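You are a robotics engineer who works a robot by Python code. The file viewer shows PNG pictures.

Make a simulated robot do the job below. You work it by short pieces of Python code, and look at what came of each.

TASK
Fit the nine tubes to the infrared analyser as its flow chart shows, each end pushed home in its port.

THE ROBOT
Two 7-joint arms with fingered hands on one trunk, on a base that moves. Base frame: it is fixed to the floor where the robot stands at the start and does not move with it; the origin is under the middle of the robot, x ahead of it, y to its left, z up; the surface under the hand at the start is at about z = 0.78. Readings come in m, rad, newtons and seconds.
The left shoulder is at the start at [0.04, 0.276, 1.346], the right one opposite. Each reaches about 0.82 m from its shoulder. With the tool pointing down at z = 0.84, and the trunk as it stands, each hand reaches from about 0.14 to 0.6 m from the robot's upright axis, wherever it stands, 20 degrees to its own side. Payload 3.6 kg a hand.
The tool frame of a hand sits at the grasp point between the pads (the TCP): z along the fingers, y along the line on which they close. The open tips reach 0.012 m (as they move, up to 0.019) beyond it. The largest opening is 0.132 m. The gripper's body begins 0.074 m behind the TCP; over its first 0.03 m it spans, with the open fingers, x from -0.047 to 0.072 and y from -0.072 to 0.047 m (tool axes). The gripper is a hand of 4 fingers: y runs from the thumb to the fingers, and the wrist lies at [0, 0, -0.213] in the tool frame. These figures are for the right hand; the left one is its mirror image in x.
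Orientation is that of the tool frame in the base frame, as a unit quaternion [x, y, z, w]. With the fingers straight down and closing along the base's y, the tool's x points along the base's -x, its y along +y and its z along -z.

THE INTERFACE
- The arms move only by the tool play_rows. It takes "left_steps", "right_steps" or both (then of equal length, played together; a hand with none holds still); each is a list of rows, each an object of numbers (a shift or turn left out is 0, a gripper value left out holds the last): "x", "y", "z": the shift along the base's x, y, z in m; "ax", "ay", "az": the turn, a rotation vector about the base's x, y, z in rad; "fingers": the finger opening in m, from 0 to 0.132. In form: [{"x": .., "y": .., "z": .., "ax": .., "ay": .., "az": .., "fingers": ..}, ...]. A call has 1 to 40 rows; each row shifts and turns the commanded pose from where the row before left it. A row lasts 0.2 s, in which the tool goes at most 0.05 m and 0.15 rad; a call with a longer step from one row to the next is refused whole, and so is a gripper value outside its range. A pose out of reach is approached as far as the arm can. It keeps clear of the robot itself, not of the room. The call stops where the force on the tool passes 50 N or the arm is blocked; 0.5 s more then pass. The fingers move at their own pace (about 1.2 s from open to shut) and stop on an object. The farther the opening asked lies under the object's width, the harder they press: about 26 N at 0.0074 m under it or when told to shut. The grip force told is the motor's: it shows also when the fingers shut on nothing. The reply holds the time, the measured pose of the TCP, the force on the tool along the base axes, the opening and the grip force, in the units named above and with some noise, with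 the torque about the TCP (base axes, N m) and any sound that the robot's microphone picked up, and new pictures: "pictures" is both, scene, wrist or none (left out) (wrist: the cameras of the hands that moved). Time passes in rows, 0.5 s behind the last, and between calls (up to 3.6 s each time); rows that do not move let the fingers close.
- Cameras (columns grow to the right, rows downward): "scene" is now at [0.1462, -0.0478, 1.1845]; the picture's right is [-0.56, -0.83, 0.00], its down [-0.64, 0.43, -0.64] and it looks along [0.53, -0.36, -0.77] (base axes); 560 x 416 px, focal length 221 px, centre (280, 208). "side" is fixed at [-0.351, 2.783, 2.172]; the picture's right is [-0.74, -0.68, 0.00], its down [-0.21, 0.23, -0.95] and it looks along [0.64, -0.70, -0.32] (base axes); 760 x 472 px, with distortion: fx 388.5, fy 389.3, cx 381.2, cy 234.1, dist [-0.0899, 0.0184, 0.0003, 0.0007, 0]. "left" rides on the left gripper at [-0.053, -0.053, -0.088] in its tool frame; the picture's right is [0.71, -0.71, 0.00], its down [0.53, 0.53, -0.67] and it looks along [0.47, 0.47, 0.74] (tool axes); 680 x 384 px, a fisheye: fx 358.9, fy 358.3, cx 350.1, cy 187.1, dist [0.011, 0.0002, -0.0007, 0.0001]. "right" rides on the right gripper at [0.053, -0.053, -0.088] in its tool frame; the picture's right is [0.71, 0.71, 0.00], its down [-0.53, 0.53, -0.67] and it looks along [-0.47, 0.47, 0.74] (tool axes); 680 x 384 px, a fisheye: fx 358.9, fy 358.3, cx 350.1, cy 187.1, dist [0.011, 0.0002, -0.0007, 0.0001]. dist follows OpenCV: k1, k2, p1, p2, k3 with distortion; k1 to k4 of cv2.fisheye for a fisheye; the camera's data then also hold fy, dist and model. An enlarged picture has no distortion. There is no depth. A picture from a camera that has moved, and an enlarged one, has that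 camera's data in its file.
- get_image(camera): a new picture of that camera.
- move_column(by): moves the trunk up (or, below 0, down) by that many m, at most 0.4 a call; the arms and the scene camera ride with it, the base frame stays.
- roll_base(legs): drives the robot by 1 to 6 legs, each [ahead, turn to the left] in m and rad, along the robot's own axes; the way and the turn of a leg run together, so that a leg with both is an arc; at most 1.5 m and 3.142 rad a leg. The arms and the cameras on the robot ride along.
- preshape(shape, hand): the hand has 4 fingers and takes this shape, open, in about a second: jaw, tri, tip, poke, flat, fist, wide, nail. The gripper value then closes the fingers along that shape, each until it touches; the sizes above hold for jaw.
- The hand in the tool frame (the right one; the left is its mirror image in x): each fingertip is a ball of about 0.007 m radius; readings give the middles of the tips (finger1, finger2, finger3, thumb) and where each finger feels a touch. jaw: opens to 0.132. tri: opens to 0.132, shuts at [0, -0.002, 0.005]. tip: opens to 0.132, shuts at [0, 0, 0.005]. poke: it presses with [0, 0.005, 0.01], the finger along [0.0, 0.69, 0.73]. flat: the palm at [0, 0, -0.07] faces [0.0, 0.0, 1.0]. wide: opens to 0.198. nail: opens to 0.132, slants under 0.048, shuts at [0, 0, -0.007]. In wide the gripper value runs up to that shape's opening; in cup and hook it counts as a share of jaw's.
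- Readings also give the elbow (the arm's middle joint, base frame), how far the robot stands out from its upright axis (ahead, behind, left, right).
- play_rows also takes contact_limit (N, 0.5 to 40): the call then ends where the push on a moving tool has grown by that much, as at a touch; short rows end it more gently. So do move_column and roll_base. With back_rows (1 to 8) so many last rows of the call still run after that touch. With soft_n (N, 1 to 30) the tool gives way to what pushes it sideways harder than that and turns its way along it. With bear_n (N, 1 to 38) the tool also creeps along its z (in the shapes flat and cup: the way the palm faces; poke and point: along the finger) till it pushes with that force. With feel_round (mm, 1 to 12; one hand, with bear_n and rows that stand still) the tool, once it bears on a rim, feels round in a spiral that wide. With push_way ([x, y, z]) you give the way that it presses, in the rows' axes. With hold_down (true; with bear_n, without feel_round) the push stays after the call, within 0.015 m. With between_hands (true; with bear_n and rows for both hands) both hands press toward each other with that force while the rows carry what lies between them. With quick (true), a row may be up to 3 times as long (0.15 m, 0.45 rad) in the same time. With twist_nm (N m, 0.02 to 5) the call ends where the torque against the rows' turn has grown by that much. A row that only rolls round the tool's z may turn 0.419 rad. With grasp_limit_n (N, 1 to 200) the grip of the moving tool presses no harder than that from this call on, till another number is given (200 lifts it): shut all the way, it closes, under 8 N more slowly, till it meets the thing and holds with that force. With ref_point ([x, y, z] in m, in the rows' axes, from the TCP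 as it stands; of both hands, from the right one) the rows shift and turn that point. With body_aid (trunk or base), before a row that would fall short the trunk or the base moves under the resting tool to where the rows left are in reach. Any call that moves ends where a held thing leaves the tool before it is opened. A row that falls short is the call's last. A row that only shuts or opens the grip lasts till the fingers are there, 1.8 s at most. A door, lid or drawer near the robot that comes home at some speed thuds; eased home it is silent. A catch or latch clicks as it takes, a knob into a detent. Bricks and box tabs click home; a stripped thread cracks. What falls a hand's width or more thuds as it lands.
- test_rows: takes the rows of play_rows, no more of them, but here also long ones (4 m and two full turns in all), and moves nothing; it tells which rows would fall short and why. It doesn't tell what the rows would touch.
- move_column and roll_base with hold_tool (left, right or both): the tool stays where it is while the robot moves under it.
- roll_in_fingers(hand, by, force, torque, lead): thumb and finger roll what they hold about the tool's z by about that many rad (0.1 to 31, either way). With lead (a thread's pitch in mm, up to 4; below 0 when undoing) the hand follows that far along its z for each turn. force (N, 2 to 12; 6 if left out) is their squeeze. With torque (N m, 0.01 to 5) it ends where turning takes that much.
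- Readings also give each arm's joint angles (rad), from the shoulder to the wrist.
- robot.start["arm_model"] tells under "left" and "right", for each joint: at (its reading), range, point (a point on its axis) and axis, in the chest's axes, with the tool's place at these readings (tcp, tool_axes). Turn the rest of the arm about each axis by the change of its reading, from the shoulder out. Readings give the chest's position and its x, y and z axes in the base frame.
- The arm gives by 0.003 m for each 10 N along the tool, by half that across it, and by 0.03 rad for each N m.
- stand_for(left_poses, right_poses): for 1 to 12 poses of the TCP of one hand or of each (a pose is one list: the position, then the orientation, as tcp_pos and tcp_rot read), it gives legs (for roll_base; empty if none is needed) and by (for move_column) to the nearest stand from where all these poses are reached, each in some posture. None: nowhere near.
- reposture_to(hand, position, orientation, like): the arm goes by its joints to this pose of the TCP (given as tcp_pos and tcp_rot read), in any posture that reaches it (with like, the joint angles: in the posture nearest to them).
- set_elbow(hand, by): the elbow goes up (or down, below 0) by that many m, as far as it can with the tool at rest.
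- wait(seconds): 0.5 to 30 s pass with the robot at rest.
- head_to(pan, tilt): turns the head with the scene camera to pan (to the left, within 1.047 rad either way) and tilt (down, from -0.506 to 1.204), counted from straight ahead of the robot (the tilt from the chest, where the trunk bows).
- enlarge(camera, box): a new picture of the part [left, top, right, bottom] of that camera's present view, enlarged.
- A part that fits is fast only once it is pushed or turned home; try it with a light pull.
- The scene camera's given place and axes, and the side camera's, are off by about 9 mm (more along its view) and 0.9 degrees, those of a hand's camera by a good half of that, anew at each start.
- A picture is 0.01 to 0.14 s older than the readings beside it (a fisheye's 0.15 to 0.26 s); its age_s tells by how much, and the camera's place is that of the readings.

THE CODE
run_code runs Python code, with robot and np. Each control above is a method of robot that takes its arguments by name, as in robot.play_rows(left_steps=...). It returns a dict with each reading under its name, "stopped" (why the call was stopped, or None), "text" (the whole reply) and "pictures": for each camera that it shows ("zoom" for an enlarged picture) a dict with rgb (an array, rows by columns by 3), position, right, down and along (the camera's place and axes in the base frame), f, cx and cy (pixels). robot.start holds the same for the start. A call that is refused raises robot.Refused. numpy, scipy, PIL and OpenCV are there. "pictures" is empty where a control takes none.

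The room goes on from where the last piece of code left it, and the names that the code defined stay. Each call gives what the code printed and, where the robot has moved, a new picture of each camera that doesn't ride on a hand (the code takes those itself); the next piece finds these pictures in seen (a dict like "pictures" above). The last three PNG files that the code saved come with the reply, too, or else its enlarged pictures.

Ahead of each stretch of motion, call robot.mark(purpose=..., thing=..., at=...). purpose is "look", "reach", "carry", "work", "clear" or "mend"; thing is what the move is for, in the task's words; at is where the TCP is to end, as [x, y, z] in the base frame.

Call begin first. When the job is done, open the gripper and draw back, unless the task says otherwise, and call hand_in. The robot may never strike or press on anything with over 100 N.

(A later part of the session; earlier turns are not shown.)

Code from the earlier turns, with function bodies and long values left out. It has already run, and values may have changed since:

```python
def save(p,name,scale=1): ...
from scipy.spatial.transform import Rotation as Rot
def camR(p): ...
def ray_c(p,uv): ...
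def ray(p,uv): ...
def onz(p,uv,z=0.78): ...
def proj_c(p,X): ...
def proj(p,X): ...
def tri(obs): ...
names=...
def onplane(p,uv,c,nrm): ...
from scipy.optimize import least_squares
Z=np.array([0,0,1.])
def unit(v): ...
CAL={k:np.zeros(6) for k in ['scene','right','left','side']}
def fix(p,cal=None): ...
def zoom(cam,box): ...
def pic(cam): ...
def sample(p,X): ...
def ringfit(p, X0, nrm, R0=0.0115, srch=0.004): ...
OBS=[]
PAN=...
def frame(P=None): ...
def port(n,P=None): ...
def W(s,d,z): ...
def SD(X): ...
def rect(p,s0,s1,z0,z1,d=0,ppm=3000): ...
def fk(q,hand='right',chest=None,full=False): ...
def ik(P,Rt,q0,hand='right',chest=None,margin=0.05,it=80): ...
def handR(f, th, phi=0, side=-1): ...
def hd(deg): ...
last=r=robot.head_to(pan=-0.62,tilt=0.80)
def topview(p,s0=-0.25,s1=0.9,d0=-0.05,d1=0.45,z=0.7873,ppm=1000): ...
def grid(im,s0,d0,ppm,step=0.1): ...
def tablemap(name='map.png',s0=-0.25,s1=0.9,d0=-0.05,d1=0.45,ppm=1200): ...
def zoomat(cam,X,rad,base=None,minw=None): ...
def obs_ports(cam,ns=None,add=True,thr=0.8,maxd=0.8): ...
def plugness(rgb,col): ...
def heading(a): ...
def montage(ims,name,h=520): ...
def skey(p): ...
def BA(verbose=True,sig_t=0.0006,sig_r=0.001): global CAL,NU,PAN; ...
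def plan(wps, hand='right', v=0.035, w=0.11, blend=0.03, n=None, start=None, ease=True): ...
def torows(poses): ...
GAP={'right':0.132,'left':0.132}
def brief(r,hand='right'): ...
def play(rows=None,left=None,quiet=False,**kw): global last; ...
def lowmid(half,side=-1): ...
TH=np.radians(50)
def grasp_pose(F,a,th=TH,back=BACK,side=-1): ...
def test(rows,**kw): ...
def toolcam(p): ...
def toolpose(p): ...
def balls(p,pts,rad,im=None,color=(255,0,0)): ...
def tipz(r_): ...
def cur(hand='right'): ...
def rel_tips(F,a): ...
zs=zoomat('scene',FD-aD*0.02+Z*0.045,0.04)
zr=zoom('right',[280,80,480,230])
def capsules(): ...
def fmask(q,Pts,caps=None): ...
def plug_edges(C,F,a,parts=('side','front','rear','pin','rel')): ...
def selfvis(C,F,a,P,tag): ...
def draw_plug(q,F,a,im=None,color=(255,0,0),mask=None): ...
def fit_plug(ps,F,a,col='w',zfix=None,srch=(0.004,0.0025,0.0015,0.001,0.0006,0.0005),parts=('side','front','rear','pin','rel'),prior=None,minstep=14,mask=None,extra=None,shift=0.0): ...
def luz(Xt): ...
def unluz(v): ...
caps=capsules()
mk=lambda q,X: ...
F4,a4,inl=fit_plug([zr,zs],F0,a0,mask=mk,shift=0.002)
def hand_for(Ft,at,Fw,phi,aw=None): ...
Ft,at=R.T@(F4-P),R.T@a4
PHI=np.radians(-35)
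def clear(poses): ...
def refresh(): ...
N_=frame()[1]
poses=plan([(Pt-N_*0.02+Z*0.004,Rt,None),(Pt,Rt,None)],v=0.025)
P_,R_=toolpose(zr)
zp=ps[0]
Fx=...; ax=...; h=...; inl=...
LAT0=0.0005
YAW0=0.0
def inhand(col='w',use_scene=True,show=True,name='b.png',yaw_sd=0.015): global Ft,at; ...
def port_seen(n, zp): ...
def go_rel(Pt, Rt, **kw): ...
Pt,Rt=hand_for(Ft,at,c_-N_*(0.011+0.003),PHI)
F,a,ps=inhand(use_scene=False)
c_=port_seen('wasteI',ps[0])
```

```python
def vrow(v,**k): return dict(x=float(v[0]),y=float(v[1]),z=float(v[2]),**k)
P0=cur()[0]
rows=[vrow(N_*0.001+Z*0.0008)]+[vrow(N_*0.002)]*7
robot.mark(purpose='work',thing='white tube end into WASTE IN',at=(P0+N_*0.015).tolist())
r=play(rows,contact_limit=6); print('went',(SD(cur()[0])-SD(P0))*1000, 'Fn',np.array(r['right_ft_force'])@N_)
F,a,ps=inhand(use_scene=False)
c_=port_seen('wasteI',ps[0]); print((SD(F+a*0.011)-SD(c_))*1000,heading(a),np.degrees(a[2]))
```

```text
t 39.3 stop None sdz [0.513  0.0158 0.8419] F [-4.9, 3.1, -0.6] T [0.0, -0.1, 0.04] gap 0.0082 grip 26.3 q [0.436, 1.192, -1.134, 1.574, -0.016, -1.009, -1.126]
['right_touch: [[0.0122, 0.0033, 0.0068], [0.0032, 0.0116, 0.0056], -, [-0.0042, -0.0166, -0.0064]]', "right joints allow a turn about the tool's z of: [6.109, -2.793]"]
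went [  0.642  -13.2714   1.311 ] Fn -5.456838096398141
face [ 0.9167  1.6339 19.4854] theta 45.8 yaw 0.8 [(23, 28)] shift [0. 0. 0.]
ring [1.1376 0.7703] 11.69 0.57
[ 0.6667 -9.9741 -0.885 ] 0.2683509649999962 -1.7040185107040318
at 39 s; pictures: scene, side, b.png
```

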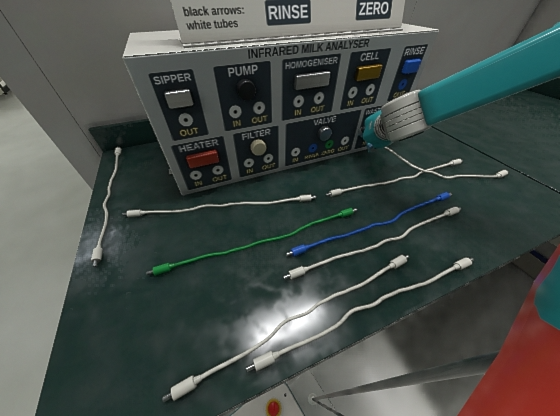

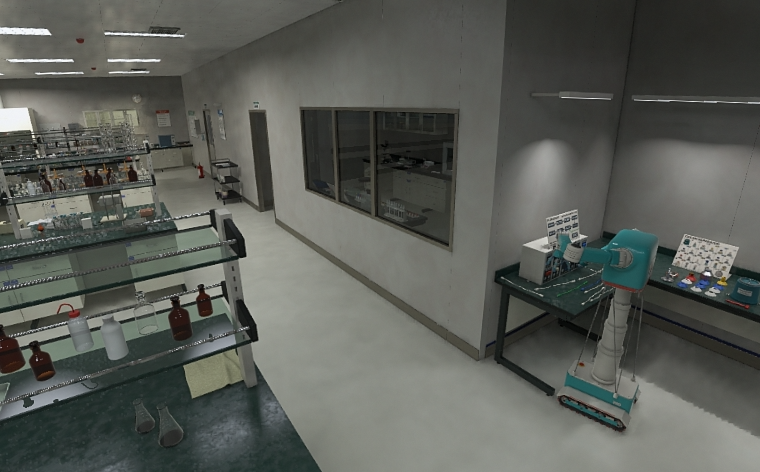

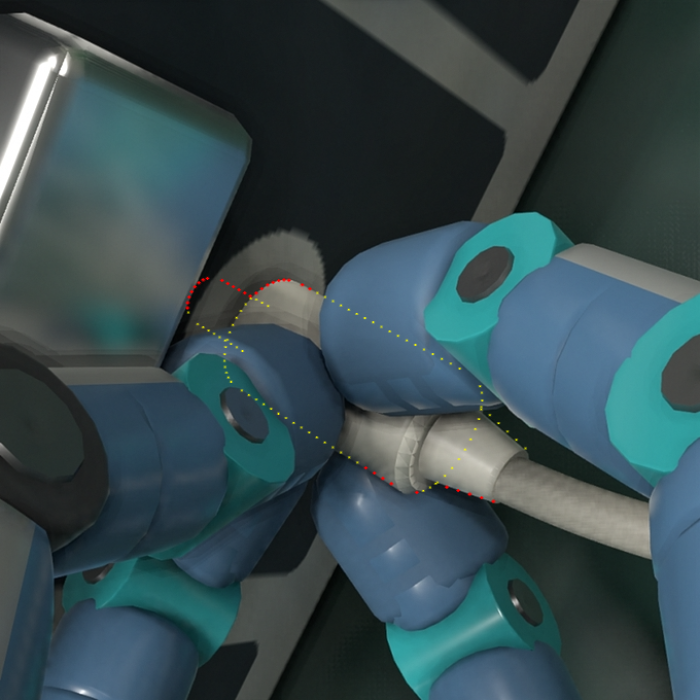

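```python
P0=cur()[0]
r=play([vrow(N_*0.001)]*3+[vrow(0*N_)]*2,contact_limit=12); print('went',(SD(cur()[0])-SD(P0))*1000, 'Fn',np.array(r['right_ft_force'])@N_,r['right_fingertips'])
print(r['text'])
zr=zoom('right',[290,90,410,210]); save(zr,'a.png')
```

```text
t 40.8 stop None sdz [0.513  0.0157 0.8419] F [-10.2, 1.5, 0.9] T [0.02, -0.13, 0.04] gap 0.0082 grip 26.1 q [0.436, 1.189, -1.134, 1.571, -0.016, -1.009, -1.126]
['right_mean force: [-9.9, 1.93, 1.39]', 'right_touch: [[0.0118, 0.0022, 0.0059], [0.0033, 0.0129, 0.006], -, [-0.0041, -0.0172, -0.0082]]', "right joints allow a turn about the tool's z of: [6.109, -2.793]"]
went [-0.4824 -0.236   0.0402] Fn -10.282106621387117 [[0.0142, -0.0004, 0.0038], [0.0003, 0.0143, 0.0031], [-0.0061, -0.0002, 0.0054], [0.0002, -0.0019, 0.0016]]
time: 40.8
left_tcp_pos: [0.378, 0.271, 1.1218]
left_tcp_rot: [0.0, 1.0, 0.0, 0.001]
left_ft_force: [-1.0, 0.4, -0.6]
left_mean force: [-0.12, 0.03, 0.06]
left_torque: [0.01, 0.01, -0.03]
left_finger_gap: 0.1321
left_gripper_force: 0.1
left_shape: jaw
left_fingertips: [[-0.0726, -0.0008, 0.0055], [-0.0002, 0.0725, 0.0053], [0.0734, 0.0, 0.0053], [0.0005, -0.0732, 0.0052]]
left_joint angles: [1.422, 1.3, -1.201, 2.133, -1.384, 1.546, -0.431]
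left_elbow: [0.2325, 0.5178, 1.3367]
right_tcp_pos: [0.4616, -0.5802, 0.8419]
right_tcp_rot: [-0.357, 0.815, -0.419, 0.181]
right_ft_force: [-10.2, 1.5, 0.9]
right_mean force: [-9.9, 1.93, 1.39]
right_torque: [0.02, -0.13, 0.04]
right_finger_gap: 0.0082
right_gripper_force: 26.1
right_shape: jaw
right_fingertips: [[0.0142, -0.0004, 0.0038], [0.0003, 0.0143, 0.0031], [-0.0061, -0.0002, 0.0054], [0.0002, -0.0019, 0.0016]]
right_touch: [[0.0118, 0.0022, 0.0059], [0.0033, 0.0129, 0.006], -, [-0.0041, -0.0172, -0.0082]]
right_joint angles: [0.436, 1.189, -1.134, 1.571, -0.016, -1.009, -1.126]
right_elbow: [0.1321, -0.5521, 1.1536]
right joints allow a turn about the tool's z of: [6.109, -2.793]
trunk travel left (down, up): [-0.542, 0.133]
robot x, y, heading: [0.0005, 0.0013, -0.004]
stands out: [0.482, 0.259, 0.586, 0.618]
chest position: [0.0003, -0.0005, 1.2648]
chest axes: [[1.0, 0.0, -0.0043], [0.0, 1.0, -0.0003], [0.0043, 0.0003, 1.0]]
head pan, tilt: [-0.62, 0.801]
at 41 s; pictures: scene, side, a.png
```

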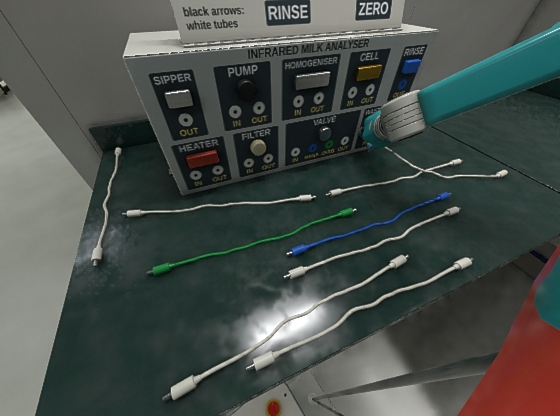

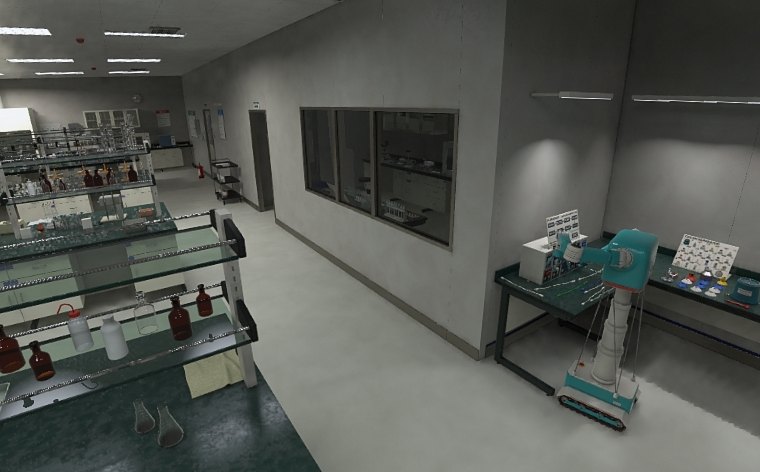

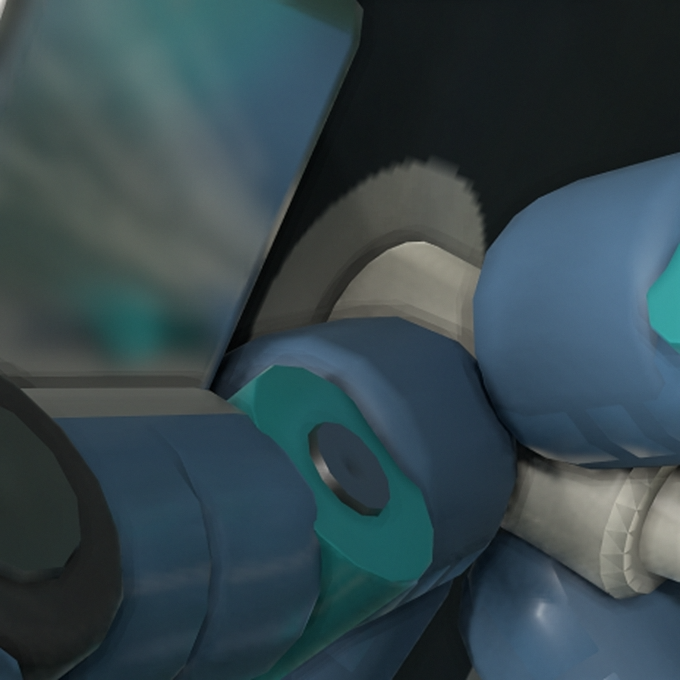

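```python
def face_depth(n,col='w',zp=None,show=None):
    # fits the ring and the plug's front rim in one picture, the plug taken to lie on the port's axis
    zp=zp or zoom('right',[290,90,410,210]); q=fix(zp); N=frame()[1]
    return zp
P,R=cur(); pin=P+R@unluz([0.0005,-0.0105,0.006]); lw=R@unluz([1,0,0])
rv=-lw*np.radians(2.5)
robot.mark(purpose='work',thing='white tube end into WASTE IN',at=(P+N_*0.001).tolist())
r=play([vrow(N_*0.0003,ax=rv[0],ay=rv[1],az=rv[2])]*3+[vrow(0*N_)]*2,ref_point=(pin-P).tolist(),contact_limit=10)
P2,R2_=cur(); print('went',(SD(P2+R2_@unluz([0.0005,-0.0105,0.006]))-SD(pin))*1000, 'Fn',np.array(r['right_ft_force'])@N_)
zr=zoom('right',[290,90,410,210]); save(zr,'a.png')
```

```text
t 42.3 stop None sdz [0.512  0.0158 0.8401] F [-7.4, 1.3, 0.4] T [0.01, 0.13, -0.15] gap 0.0082 grip 25.9 q [0.377, 1.189, -1.121, 1.566, -0.204, -0.953, -1.012]
['right_mean force: [-7.14, 1.65, -0.29]', 'right_touch: [[0.0111, 0.0029, 0.0065], [0.0032, 0.012, 0.0058], -, -]', "right joints allow a turn about the tool's z of: [6.283, -2.793]", 'heard: snap']
went [-0.4421 -1.0211 -1.4464] Fn -7.505615039332696
at 42 s; pictures: scene, side, a.png
```

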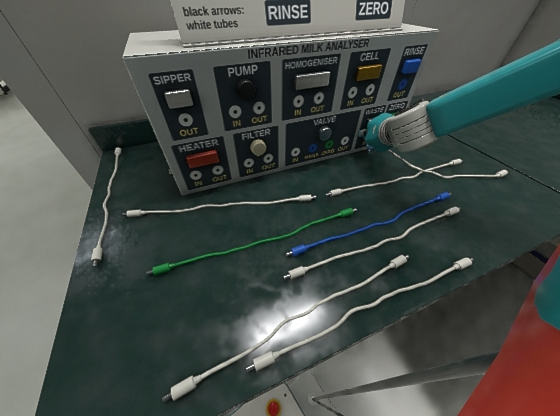

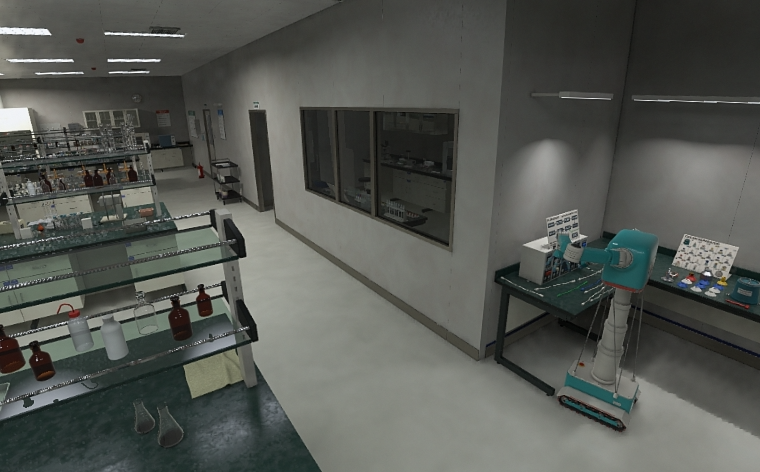

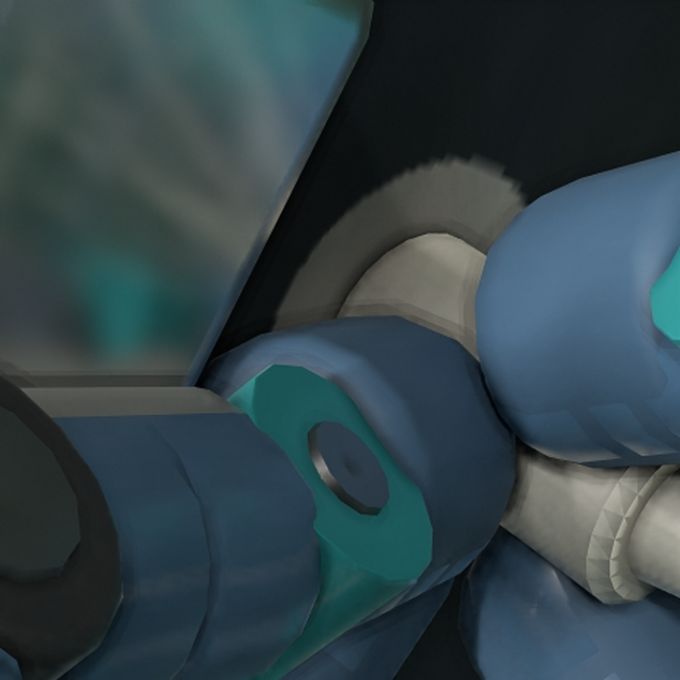

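```python
P,R=cur(); pin=P+R@unluz([0.0005,-0.0105,0.006]); lw=R@unluz([1,0,0]); rv=-lw*np.radians(2.5)
robot.mark(purpose='clear',thing='white tube end in WASTE IN',at=(P-N_*0.05+Z*0.05).tolist())
r=play([vrow(-N_*0.002)]+[vrow(-N_*0.0015,ax=rv[0],ay=rv[1],az=rv[2])]*3,ref_point=(pin-P).tolist(),grasp_limit_n=4)
P2,R2_=cur(); print('went',(SD(P2+R2_@unluz([0.0005,-0.0105,0.006]))-SD(pin))*1000, 'Fn',np.array(r['right_ft_force'])@N_,r['right_fingertips'])
zr=zoom('right',[290,90,410,210]); save(zr,'a.png')
```

```text
t 43.6 stop stopped in row 4 (right hand): the held thing left the tool; the commanded pose is now the measured one sdz [0.5118 0.0164 0.8409] F [0.1, 0.2, 1.9] T [0.01, -0.01, -0.01] gap 0.0087 grip 5.0 q [0.335, 1.185, -1.105, 1.562, -0.333, -0.932, -0.93]
['right_touch: [[0.013, 0.0028, 0.0056], [0.0029, 0.0129, 0.0051], -, -]', "right joints allow a turn about the tool's z of: [6.283, -2.793]", 'stopped in row 4 (right hand): the held thing left the tool; the commanded pose is now the measured one']
went [-0.9974 -0.1969  0.7022] Fn 0.05411792791419251 [[0.0148, -0.0001, 0.004], [-0.0003, 0.0146, 0.0043], [-0.0072, -0.0002, 0.0042], [-0.0002, -0.0042, 0.004]]
at 45 s; pictures: scene, side, a.png
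```

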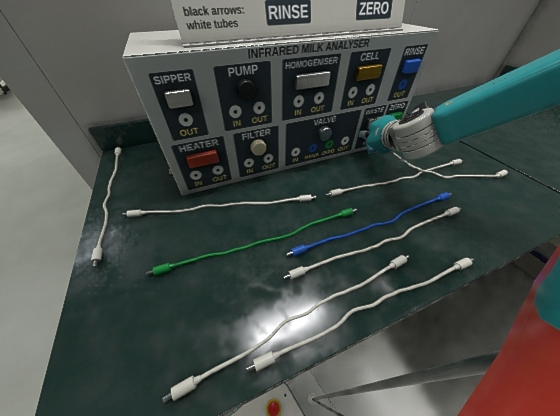

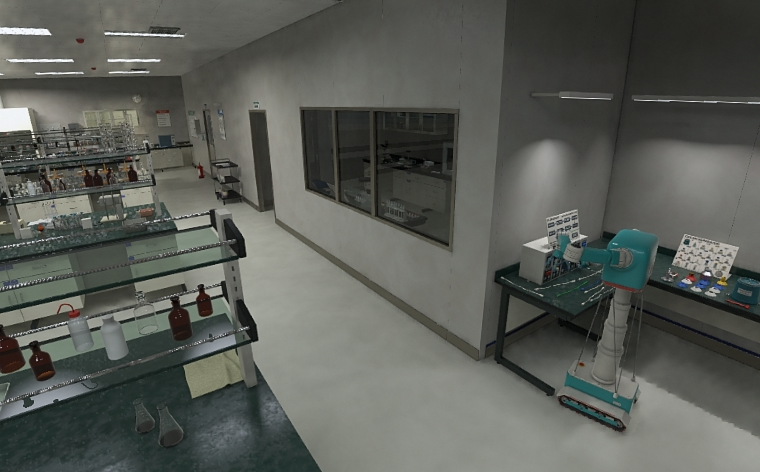

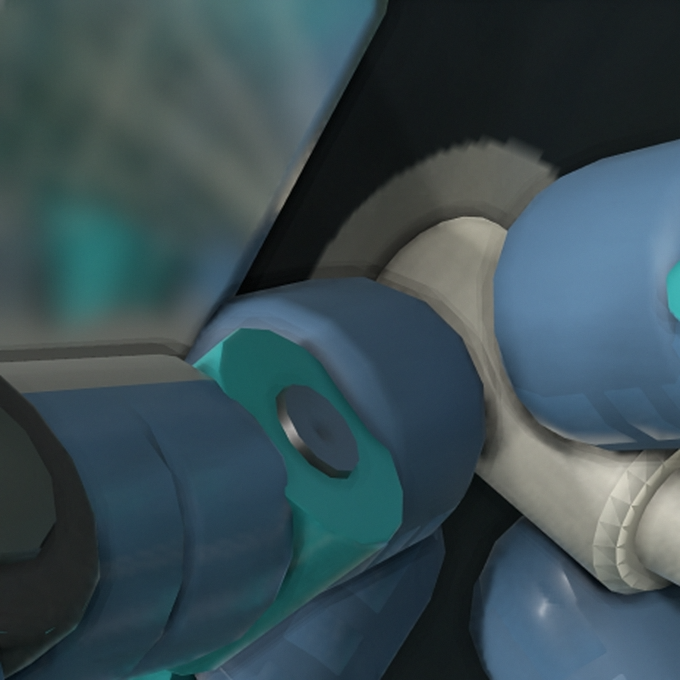

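```python
def find(s,d,h,col='w',name=None,extra_views=()):
    F=W(s,d,PZ);a=hd(h); zp=zoomat('scene',F-a*0.013,0.035); best=None
    for ds,dd in [(0,0),(0.004,0),(-0.004,0),(0,0.004),(0,-0.004)]:
        F1,a1,inl=fit_plug([zp],W(s+ds,d+dd,PZ),a,col=col,zfix=PZ,srch=(0.006,0.004,0.0025,0.0015,0.001,0.0006))
        if best is None or inl[0][0]>best[2][0][0]: best=(F1,a1,inl)
        if inl[0][0]>0.8*inl[0][1] and inl[0][0]>55: break
    F1,a1,inl=best; print('plug at',SD(F1),'heading %.1f'%heading(a1),inl)
    find.im=draw_plug(fix(zp),F1,a1)
    if name: save(find.im,name)
    return F1,unit([a1[0],a1[1],0])
TZ=PAN['zl']-0.05; print(TZ)
# height of a lying plug's axis, from the first one as the hand camera saw it
zp=ps0=None
PZ=0.7895
FC,aC=find(0.322,0.133,90,name='a.png')
def grasp_pose(F,a,th=TH,back=0.022,side=-1):
    f=unit([a[0],a[1],0]); R=handR(f,th,0,side); return F-f*back-R@unluz([0,-0.0108*-side,0.0055]),R
THg=np.radians(54)
Pg,Rg=grasp_pose(FC,aC,THg)
P,R=cur(); vup=R@unluz([0,np.sin(1.0),-np.cos(1.0)])
rel=[vrow(-N_*0.003,fingers=0.021),vrow(-N_*0.004),vrow(-N_*0.005+vup*0.001,fingers=0.03),vrow(-N_*0.007+vup*0.005)]
P1=P+sum(np.array([x['x'],x['y'],x['z']]) for x in rel); GAP['right']=0.03
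poses=plan([(P1-N_*0.02+vup*0.035,None,0.04),(Pg+Z*0.05-N_*0.02,handR(hd(60),THg),None),(Pg+Z*0.025,Rg,None)],start=(P1,R))
GAP['right']=0.0
rows=rel+torows(poses); print(len(rows),clear(poses),test(rows))
```

```text
0.7812069253911242
plug at [0.3237 0.1342 0.7894] heading 87.4 [(72, 93)]
22 ('panel', (0.035, 'cam', 18), 'table', (0.031, 'kn0', 18)) every row is in reach
at 49 s; pictures: scene, side, a.png
```

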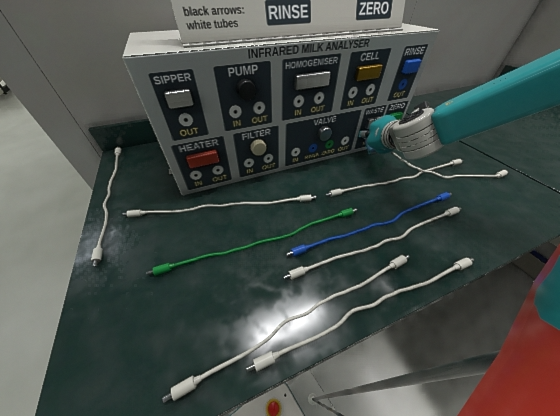

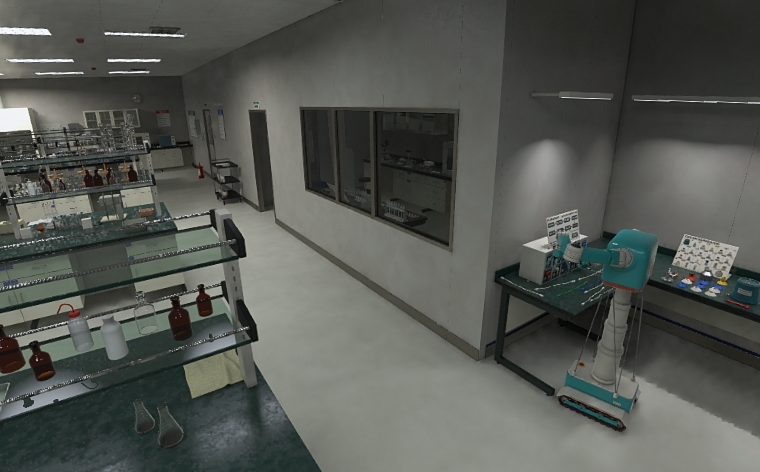

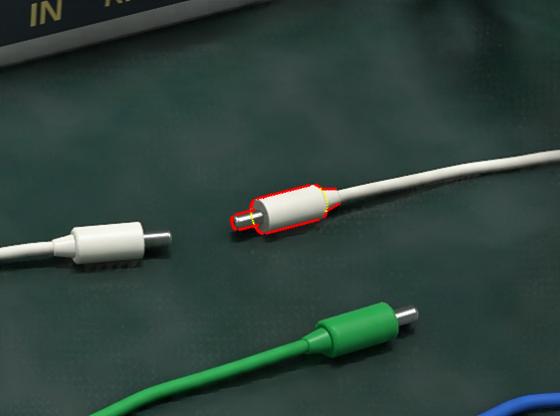

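```python
TZ=0.7805;PZ=0.7875
FC,aC=find(0.322,0.133,90)
Pg,Rg=grasp_pose(FC,aC,THg); Ph=Pg-Rg[:,2]*0.022+Z*0.012
GAP['right']=0.03
poses=plan([(P1-N_*0.02+vup*0.035,None,0.04),(Ph+Z*0.035-N_*0.01,handR(hd(60),THg),None),(Ph,Rg,None)],start=(P1,R))
print(clear(poses),test(rel+torows(poses)))
r=play(rel)
robot.mark(purpose='reach',thing='second white tube, first end',at=Ph.tolist())
poses=plan([(P1-N_*0.02+vup*0.035,None,0.04),(Ph+Z*0.035-N_*0.01,handR(hd(60),THg),None),(Ph,Rg,None)])
r=play(torows(poses),grasp_limit_n=200)
def look_plug(F,a,col='w',name='b.png'):
    zr=zoomat('right',F-a*0.013,0.03); last['campose']=toolpose(zr); caps=capsules(); mk=lambda q,X:fmask(q,X,caps)
    F2,a2,inl=fit_plug([zr],F,a,col=col,zfix=PZ,mask=mk,prior=(0.004,0.06))
    print('hand cam: diff',(SD(F2)-SD(F))*1000,'heading %.1f'%heading(a2),inl)
    look_plug.im=draw_plug(fix(zr),F2,a2,mask=mk)
    return F2,unit([a2[0],a2[1],0])
F2,a2=look_plug(FC,aC)
montage([look_plug.im,zoomat('scene',port('wasteI')-N_*0.02,0.05)['rgb']],'b.png',600)
```

```text
plug at [0.3252 0.1324 0.7875] heading 87.3 [(78, 93)]
('panel', (0.034, 'cam', 18), 'table', (0.029, 'kn0', 18)) every row is in reach
t 55.5 stop None sdz [0.507  0.0351 0.8465] F [-0.2, -0.1, -0.2] T [0.01, -0.01, -0.02] gap 0.0345 grip 0.1 q [0.298, 1.22, -1.101, 1.649, -0.351, -0.984, -0.92]
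["right joints allow a turn about the tool's z of: [6.283, -2.793]"]
t 59.4 stop None sdz [0.3634 0.136  0.8239] F [0.5, 0.1, 0.5] T [0.01, 0.0, -0.01] gap 0.0396 grip 0.0 q [0.15, 1.023, -0.531, 1.192, -0.916, 1.114, -1.091]
["right joints allow a turn about the tool's z of: [5.061, -1.92]"]
hand cam: diff [ 3.441  -2.5081 -0.0342] heading 87.6 [(40, 53)]
at 59 s; pictures: scene, side, b.png
```

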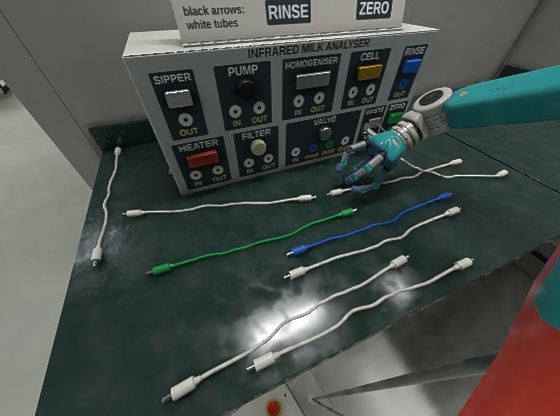

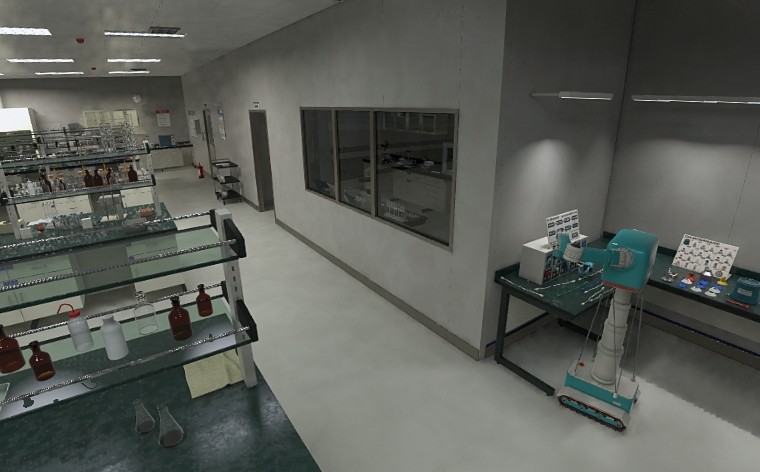

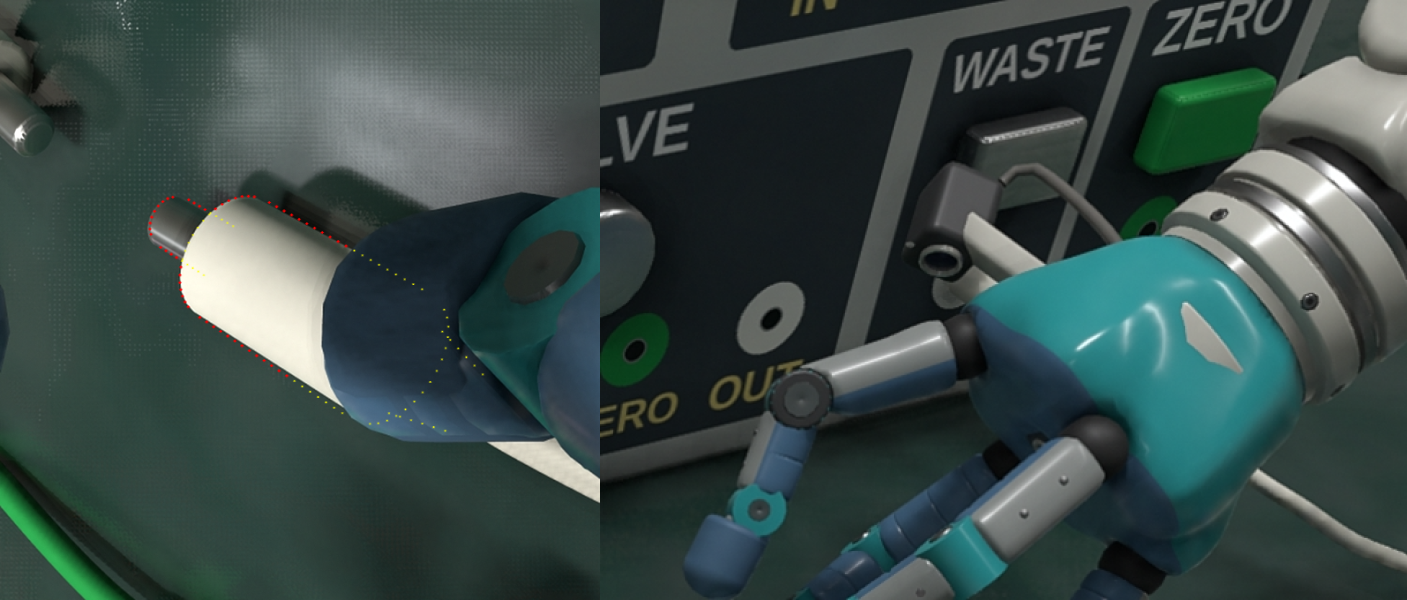

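```python
TIES=[]  # list of lists of (picture, uv), all on the lying plugs' plane
def BA(verbose=True,sig_t=0.0005,sig_r=0.0012):
    global PAN,CAL,NU,PZ
    allo=[(p,n,uv) for p,n,uv,_ in OBS]+[(p,i,uv) for i,t in enumerate(TIES) for p,uv in t]
    keys=sorted({skey(p) for p,_,_ in allo if p['cam']!='side'}); K=len(keys); M=len(TIES)
    t0=[onz(fix(t[0][0]),t[0][1],PZ)[0][:2] for t in TIES]
    x0=np.r_[PAN['x'],PAN['h'],PAN['zl'],PAN['zu'],[PAN['s'][n] for n in names],CAL['scene'],CAL['right'],CAL['side'],PZ,np.ravel(t0),np.zeros(6*K)]
    cp=np.array([p['position'] for p,_,_ in allo]); cR=np.array([camR(p) for p,_,_ in allo]); rc=np.array([ray_c(p,uv)[0] for p,_,uv in allo])
    ci=np.array([['scene','right','side'].index(p['cam']) for p,_,_ in allo]); ki=np.array([keys.index(skey(p)) if p['cam']!='side' else K for p,_,_ in allo]); ni=np.array([names.index(n) if isinstance(n,str) else 18+n for _,n,_ in allo])
    sg=np.where(ci==2,0.0015,np.where(ni>=18,0.0003,0.00015))
    def unpack(x): return dict(x=x[0],h=x[1],zl=x[2],zu=x[3],s=dict(zip(names,x[4:22]))),x[22:40].reshape(3,6),np.r_[x[41+2*M:],np.zeros(6)].reshape(-1,6),np.c_[x[41:41+2*M].reshape(-1,2),np.full(M,x[40])]
    def res(x):
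        P,C,Nu,E=unpack(x); X=np.r_[np.array([port(n,P) for n in names]),E][ni]; c=C[ci]+Nu[ki]
        o=cp+np.einsum('nij,nj->ni',cR,c[:,:3]); d=np.einsum('nij,nj->ni',cR,Rot.from_rotvec(c[:,3:]).apply(rc))
        e=np.cross(X-o,d)/sg[:,None]; s=P['s']
        return np.r_[e.ravel(),(C/(np.array([.005,.005,.008,.009,.009,.009])*np.array([[1],[.55],[1]]))).ravel(),(Nu[:K]/([sig_t]*3+[sig_r]*3)).ravel(),(x[40]-0.787)/0.0007,
            np.array([s[a]-s[b]-0.05 for a,b in [('pumpO','pumpI'),('homO','homI'),('cellO','cellI'),('heatO','heatI'),('filtO','filtI'),('valR','valI'),('valZ','valR'),('valO','valZ')]])/0.0001,(s['rinO']-s['cellO']-0.1)/0.002]
    r_=least_squares(res,x0,x_scale=0.01,loss='soft_l1',f_scale=3)
    PAN,C,Nu,E=unpack(r_.x); CAL['scene'],CAL['right'],CAL['side']=C; NU=dict(zip(keys,Nu)); PZ=r_.x[40]
    if verbose:
        print('rms %.2f'%np.sqrt(np.mean(r_.fun**2)),{k:round(float(v),4) for k,v in PAN.items() if k!='s'},'s0',round(PAN['s']['heatI'],4),'PZ',round(PZ,4)); print(C[:2]); print('nuis rms',np.round(Nu[:K].std(0)*1000,2))
        cov=np.linalg.inv(r_.jac.T@r_.jac); print('sd',np.sqrt(np.diag(cov))[[0,1,2,3,4]],np.sqrt(np.diag(cov))[22:34])
def tie(pics,F,a,col='w',masks=None):
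    t=[]
    for p,mk in zip(pics,masks or [None]*len(pics)):
        F1,a1,inl=fit_plug([p],F,a,col=col,mask=mk,prior=(0.004,0.05),extra=lambda F_,a_:[a_[2]/0.005]); print(p['cam'],SD(F1),round(heading(a1),1),inl)
        t.append((p,proj(fix(p),F1)[0]))
    TIES.append(t)
caps=capsules(); zrC=zoomat('right',F2-a2*0.013,0.03); zsC=zoomat('scene',F2-a2*0.013,0.03)
tie([zrC,zsC],(F2+FC)/2,a2,masks=[lambda q,X:fmask(q,X,caps)]*2)
# the first plug, seen earlier from the start stand and at the touch
print(obs_ports('scene',['heatI','sipO','filtO','homO','valO','rinO','zeroO','cellO'],add=False))
BA()
Fx,ax,inl=fit_plug([zrC,zsC],F2,a2,mask=lambda q,X:fmask(q,X,caps),shift=0.0005); print(SD(Fx),heading(ax),ax[2],inl,fit_plug.sh)
```

```text
right [0.3251 0.132  0.7847] 88.4 [(49, 54)]
scene [0.328  0.1293 0.7839] 87.4 [(90, 94)]
{'heatI': ([0.2, 0.0], np.float64(12.17)), 'sipO': ([0.2, 0.0], np.float64(12.16)), 'filtO': ([0.1, 0.1], np.float64(12.18)), 'homO': ([0.0, 0.0], np.float64(12.18)), 'valO': ([0.1, 0.1], np.float64(12.19)), 'rinO': ([-0.0, 0.1], np.float64(12.17)), 'cellO': ([0.0, 0.0], np.float64(12.18))}
rms 0.24 {'x': 0.5889, 'h': -0.22, 'zl': 0.8316, 'zu': 0.9565} s0 0.045 PZ 0.7867
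[[ 0.0029 -0.001  -0.0077 -0.0032 -0.0019 -0.0025]
 [-0.0047  0.0001 -0.0067  0.0022 -0.002  -0.0037]]
nuis rms [0.24 0.1  0.1  0.34 0.29 0.18]
sd [0.0007 0.0017 0.0007 0.0006 0.0007] [0.0009 0.0007 0.0007 0.0013 0.0015 0.0012 0.0005 0.0006 0.0008 0.0011 0.0012 0.0019]
[0.3261 0.1312 0.7859] 88.11006022165401 0.023569271800020584 [(53, 55), (87, 93)] [ 0.0001 -0.0008  0.0004]
at 59 s; pictures: 190_zoom.png, 191_zoom.png, 192_zoom.png
```

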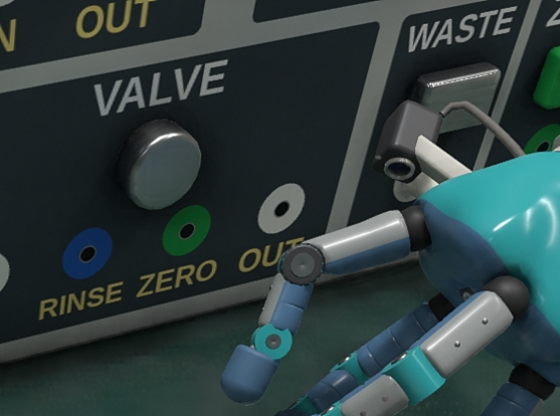

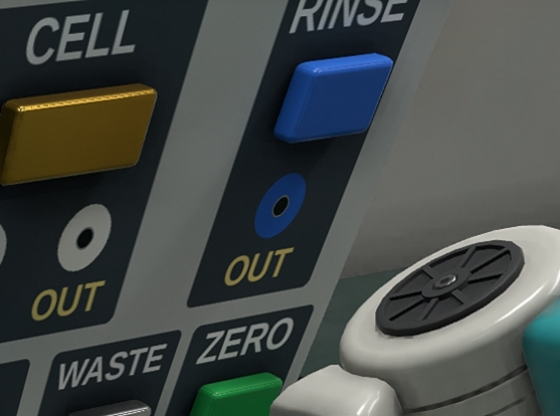

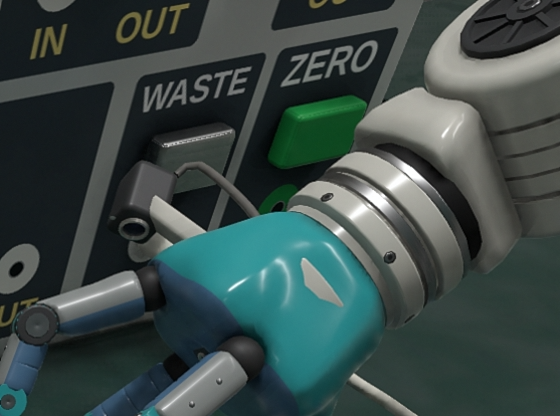

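```python
PZ=0.7864
def descend(F,a,th,back=0.0215,side=-1,close=True):
    global Ft,at
    Pg,Rg=grasp_pose(F,a,th,back,side); Pg[2]=TZ+0.0218
    P0,R0=cur()
    poses=plan([(Pg+Z*0.005,Rg,0.032),(Pg-Z*0.005,Rg,None)],v=0.0055,blend=0.002,ease=False)
    rows=torows(poses); k=[i for i,p in enumerate(poses[1:]) if p[0][2]<Pg[2]+0.0075][0]
    for x in rows: x.pop('fingers',None)
    rows[max(0,k-1)]['fingers']=0.032
    r=play(rows,contact_limit=3,grasp_limit_n=200)
    P,R=cur(); print('off',(P-Pg)@np.c_[a,np.cross(Z,a),Z]*1000)
    ok=r['stopped'] is not None and abs(P[2]-Pg[2])<0.0028
    if ok and close:
        r=play([dict(fingers=0.0)]); print(r['right_fingertips'])
        f=np.array([0,np.cos(th)*-side,np.sin(th)]); at=unluz(f); Ft=unluz(np.array([0,-0.0108*-side,0.0055])+back*f)
    return ok
robot.mark(purpose='reach',thing='second white tube, first end',at=Pg.tolist())
ok=descend(Fx,hd(88),THg); print(ok)
if ok: F,a,ps=inhand()
```

```text
t 61.3 stop stopped in row 7 (right hand): the force on the tool changed by as much as was asked; the commanded pose now lies on the row's line, as far along as the tool got sdz [0.3452 0.1316 0.8059] F [0.3, -0.5, 0.7] T [-0.03, 0.01, -0.01] gap 0.0319 grip 0.0 q [0.197, 0.965, -0.571, 1.14, -0.953, 1.105, -1.098]
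['right_touch: [-, [0.004, 0.0311, 0.0095], -, -]', "right joints allow a turn about the tool's z of: [5.061, -1.92]", "stopped in row 7 (right hand): the force on the tool changed by as much as was asked; the commanded pose now lies on the row's line, as far along as the tool got"]
off [ 0.7915 -1.238   3.6393]
False
at 61 s; pictures: scene, side
```

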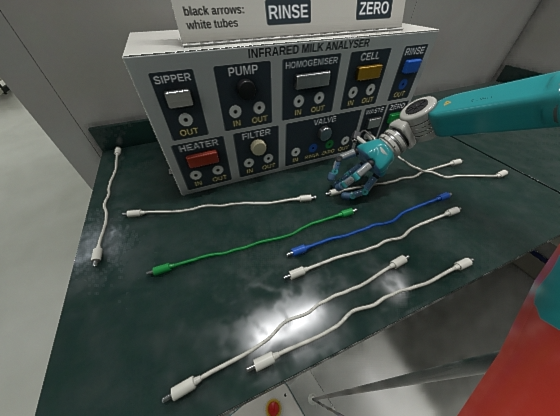

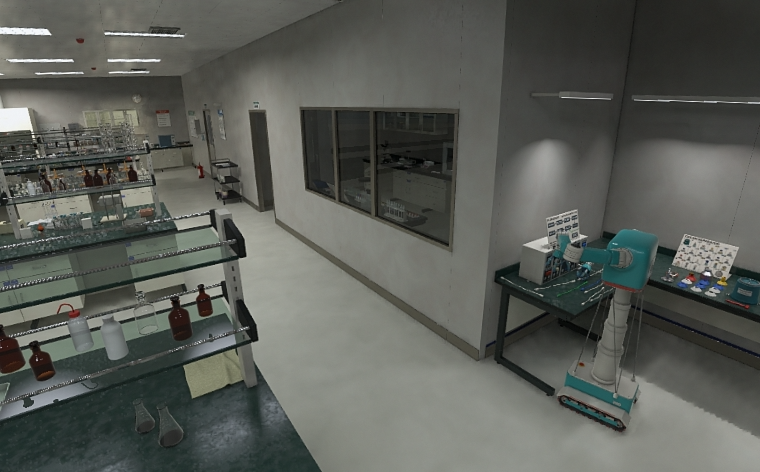

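```python
print(last['right_fingertips']); print(rel_tips(Fx,hd(88)))
zs=zoomat('scene',Fx-hd(88)*0.02,0.04); zr=zoom('right',[230,60,490,260])
montage([zs['rgb'],zr['rgb']],'b.png',600)
```

```text
[[0.0231, -0.0011, 0.0053], [-0.0004, 0.0253, 0.0071], [-0.0209, -0.0002, 0.0046], [-0.0001, -0.0231, 0.0055]]
[[-23.7 -18.3   4.2]
 [-23.5  17.    1.7]
 [ -6.3  13.4  29.4]
 [ -4.7 -17.5  29.9]]
at 61 s; pictures: b.png
```

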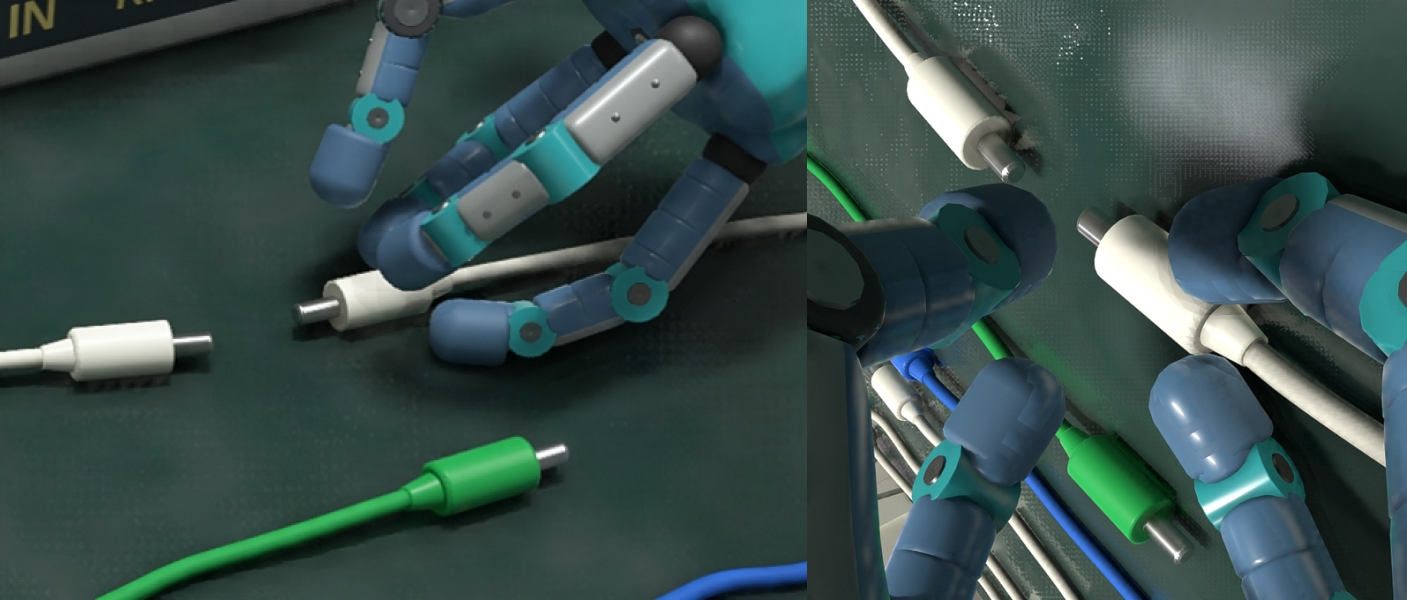

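```python
a=hd(88); lw=np.cross(Z,a)
r=play([vrow(Z*0.001+lw*0.0006,fingers=0.028),vrow(0*Z),vrow(0*Z)]+[vrow(-Z*0.003)]*3,contact_limit=3); print(r['right_fingertips']); print(rel_tips(Fx,a))
```

```text
t 63.1 stop stopped in row 6 (right hand): the force on the tool changed by as much as was asked; the commanded pose now lies on the row's line, as far along as the tool got sdz [0.3466 0.1324 0.8018] F [-0.1, 0.0, 2.9] T [-0.03, -0.04, 0.01] gap 0.0275 grip 0.1 q [0.199, 0.958, -0.572, 1.127, -0.955, 1.103, -1.107]
['right_touch: [[0.0376, 0.0042, -0.003], [0.0038, 0.0386, -0.0038], -, -]', "right joints allow a turn about the tool's z of: [5.061, -1.92]", "stopped in row 6 (right hand): the force on the tool changed by as much as was asked; the commanded pose now lies on the row's line, as far along as the tool got"]
[[0.0196, 0.0003, 0.0052], [-0.0004, 0.02, 0.005], [-0.0215, 0.0004, 0.0057], [-0.0003, -0.0198, 0.0048]]
[[-23.5 -13.8   2. ]
 [-23.7  14.3   2.4]
 [ -6.1  15.3  25.2]
 [ -7.1 -14.   25. ]]
at 63 s; pictures: scene, side
```

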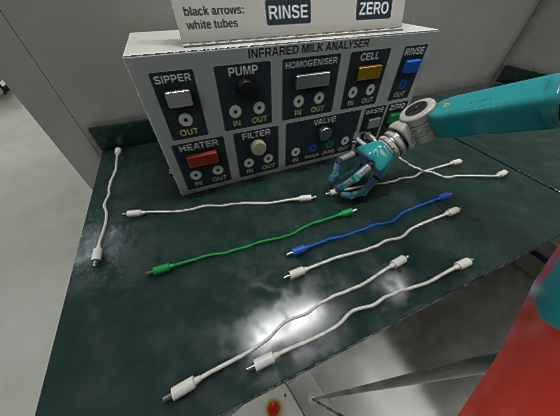

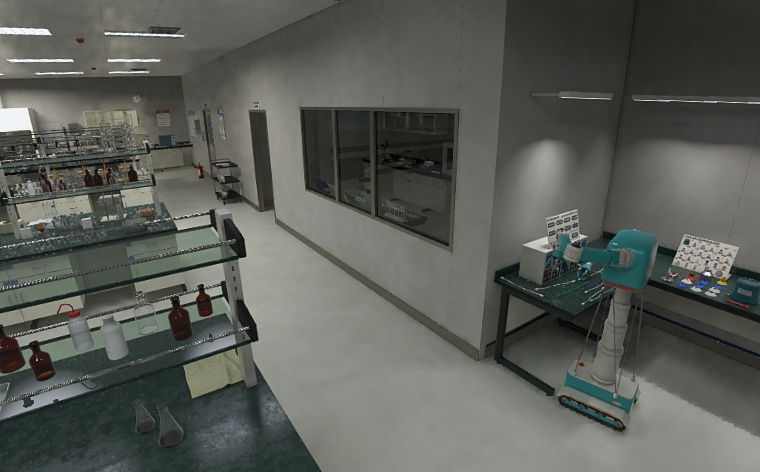

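```python
r=play([dict(fingers=0.0)]); print(r['right_fingertips'])
f=np.array([0,np.cos(THg),np.sin(THg)]); at=unluz(f); Ft=unluz(np.array([0,-0.0108,0.0055])+0.0215*f)
F,a,ps=inhand()
```

```text
t 65.0 stop None sdz [0.347  0.1321 0.8015] F [-0.4, -1.2, 0.0] T [-0.03, 0.01, -0.01] gap 0.0088 grip 26.3 q [0.199, 0.958, -0.572, 1.124, -0.953, 1.107, -1.108]
['right_mean force: [0.08, 0.13, 0.34]', 'right_touch: [[0.0116, 0.0034, 0.0058], [0.0036, 0.0132, 0.0048], -, -]', "right joints allow a turn about the tool's z of: [5.061, -1.92]"]
[[0.014, -0.0003, 0.0032], [-0.0002, 0.0141, 0.0027], [-0.0059, 0.0001, 0.0051], [0.0007, -0.0018, 0.0018]]
face [ 0.8115  3.4195 22.7051] theta 51.6 yaw 1.2 [(29, 34), (53, 54)] shift [-1.6153 -1.5771 -0.4284]
at 65 s; pictures: scene, side, b.png
```

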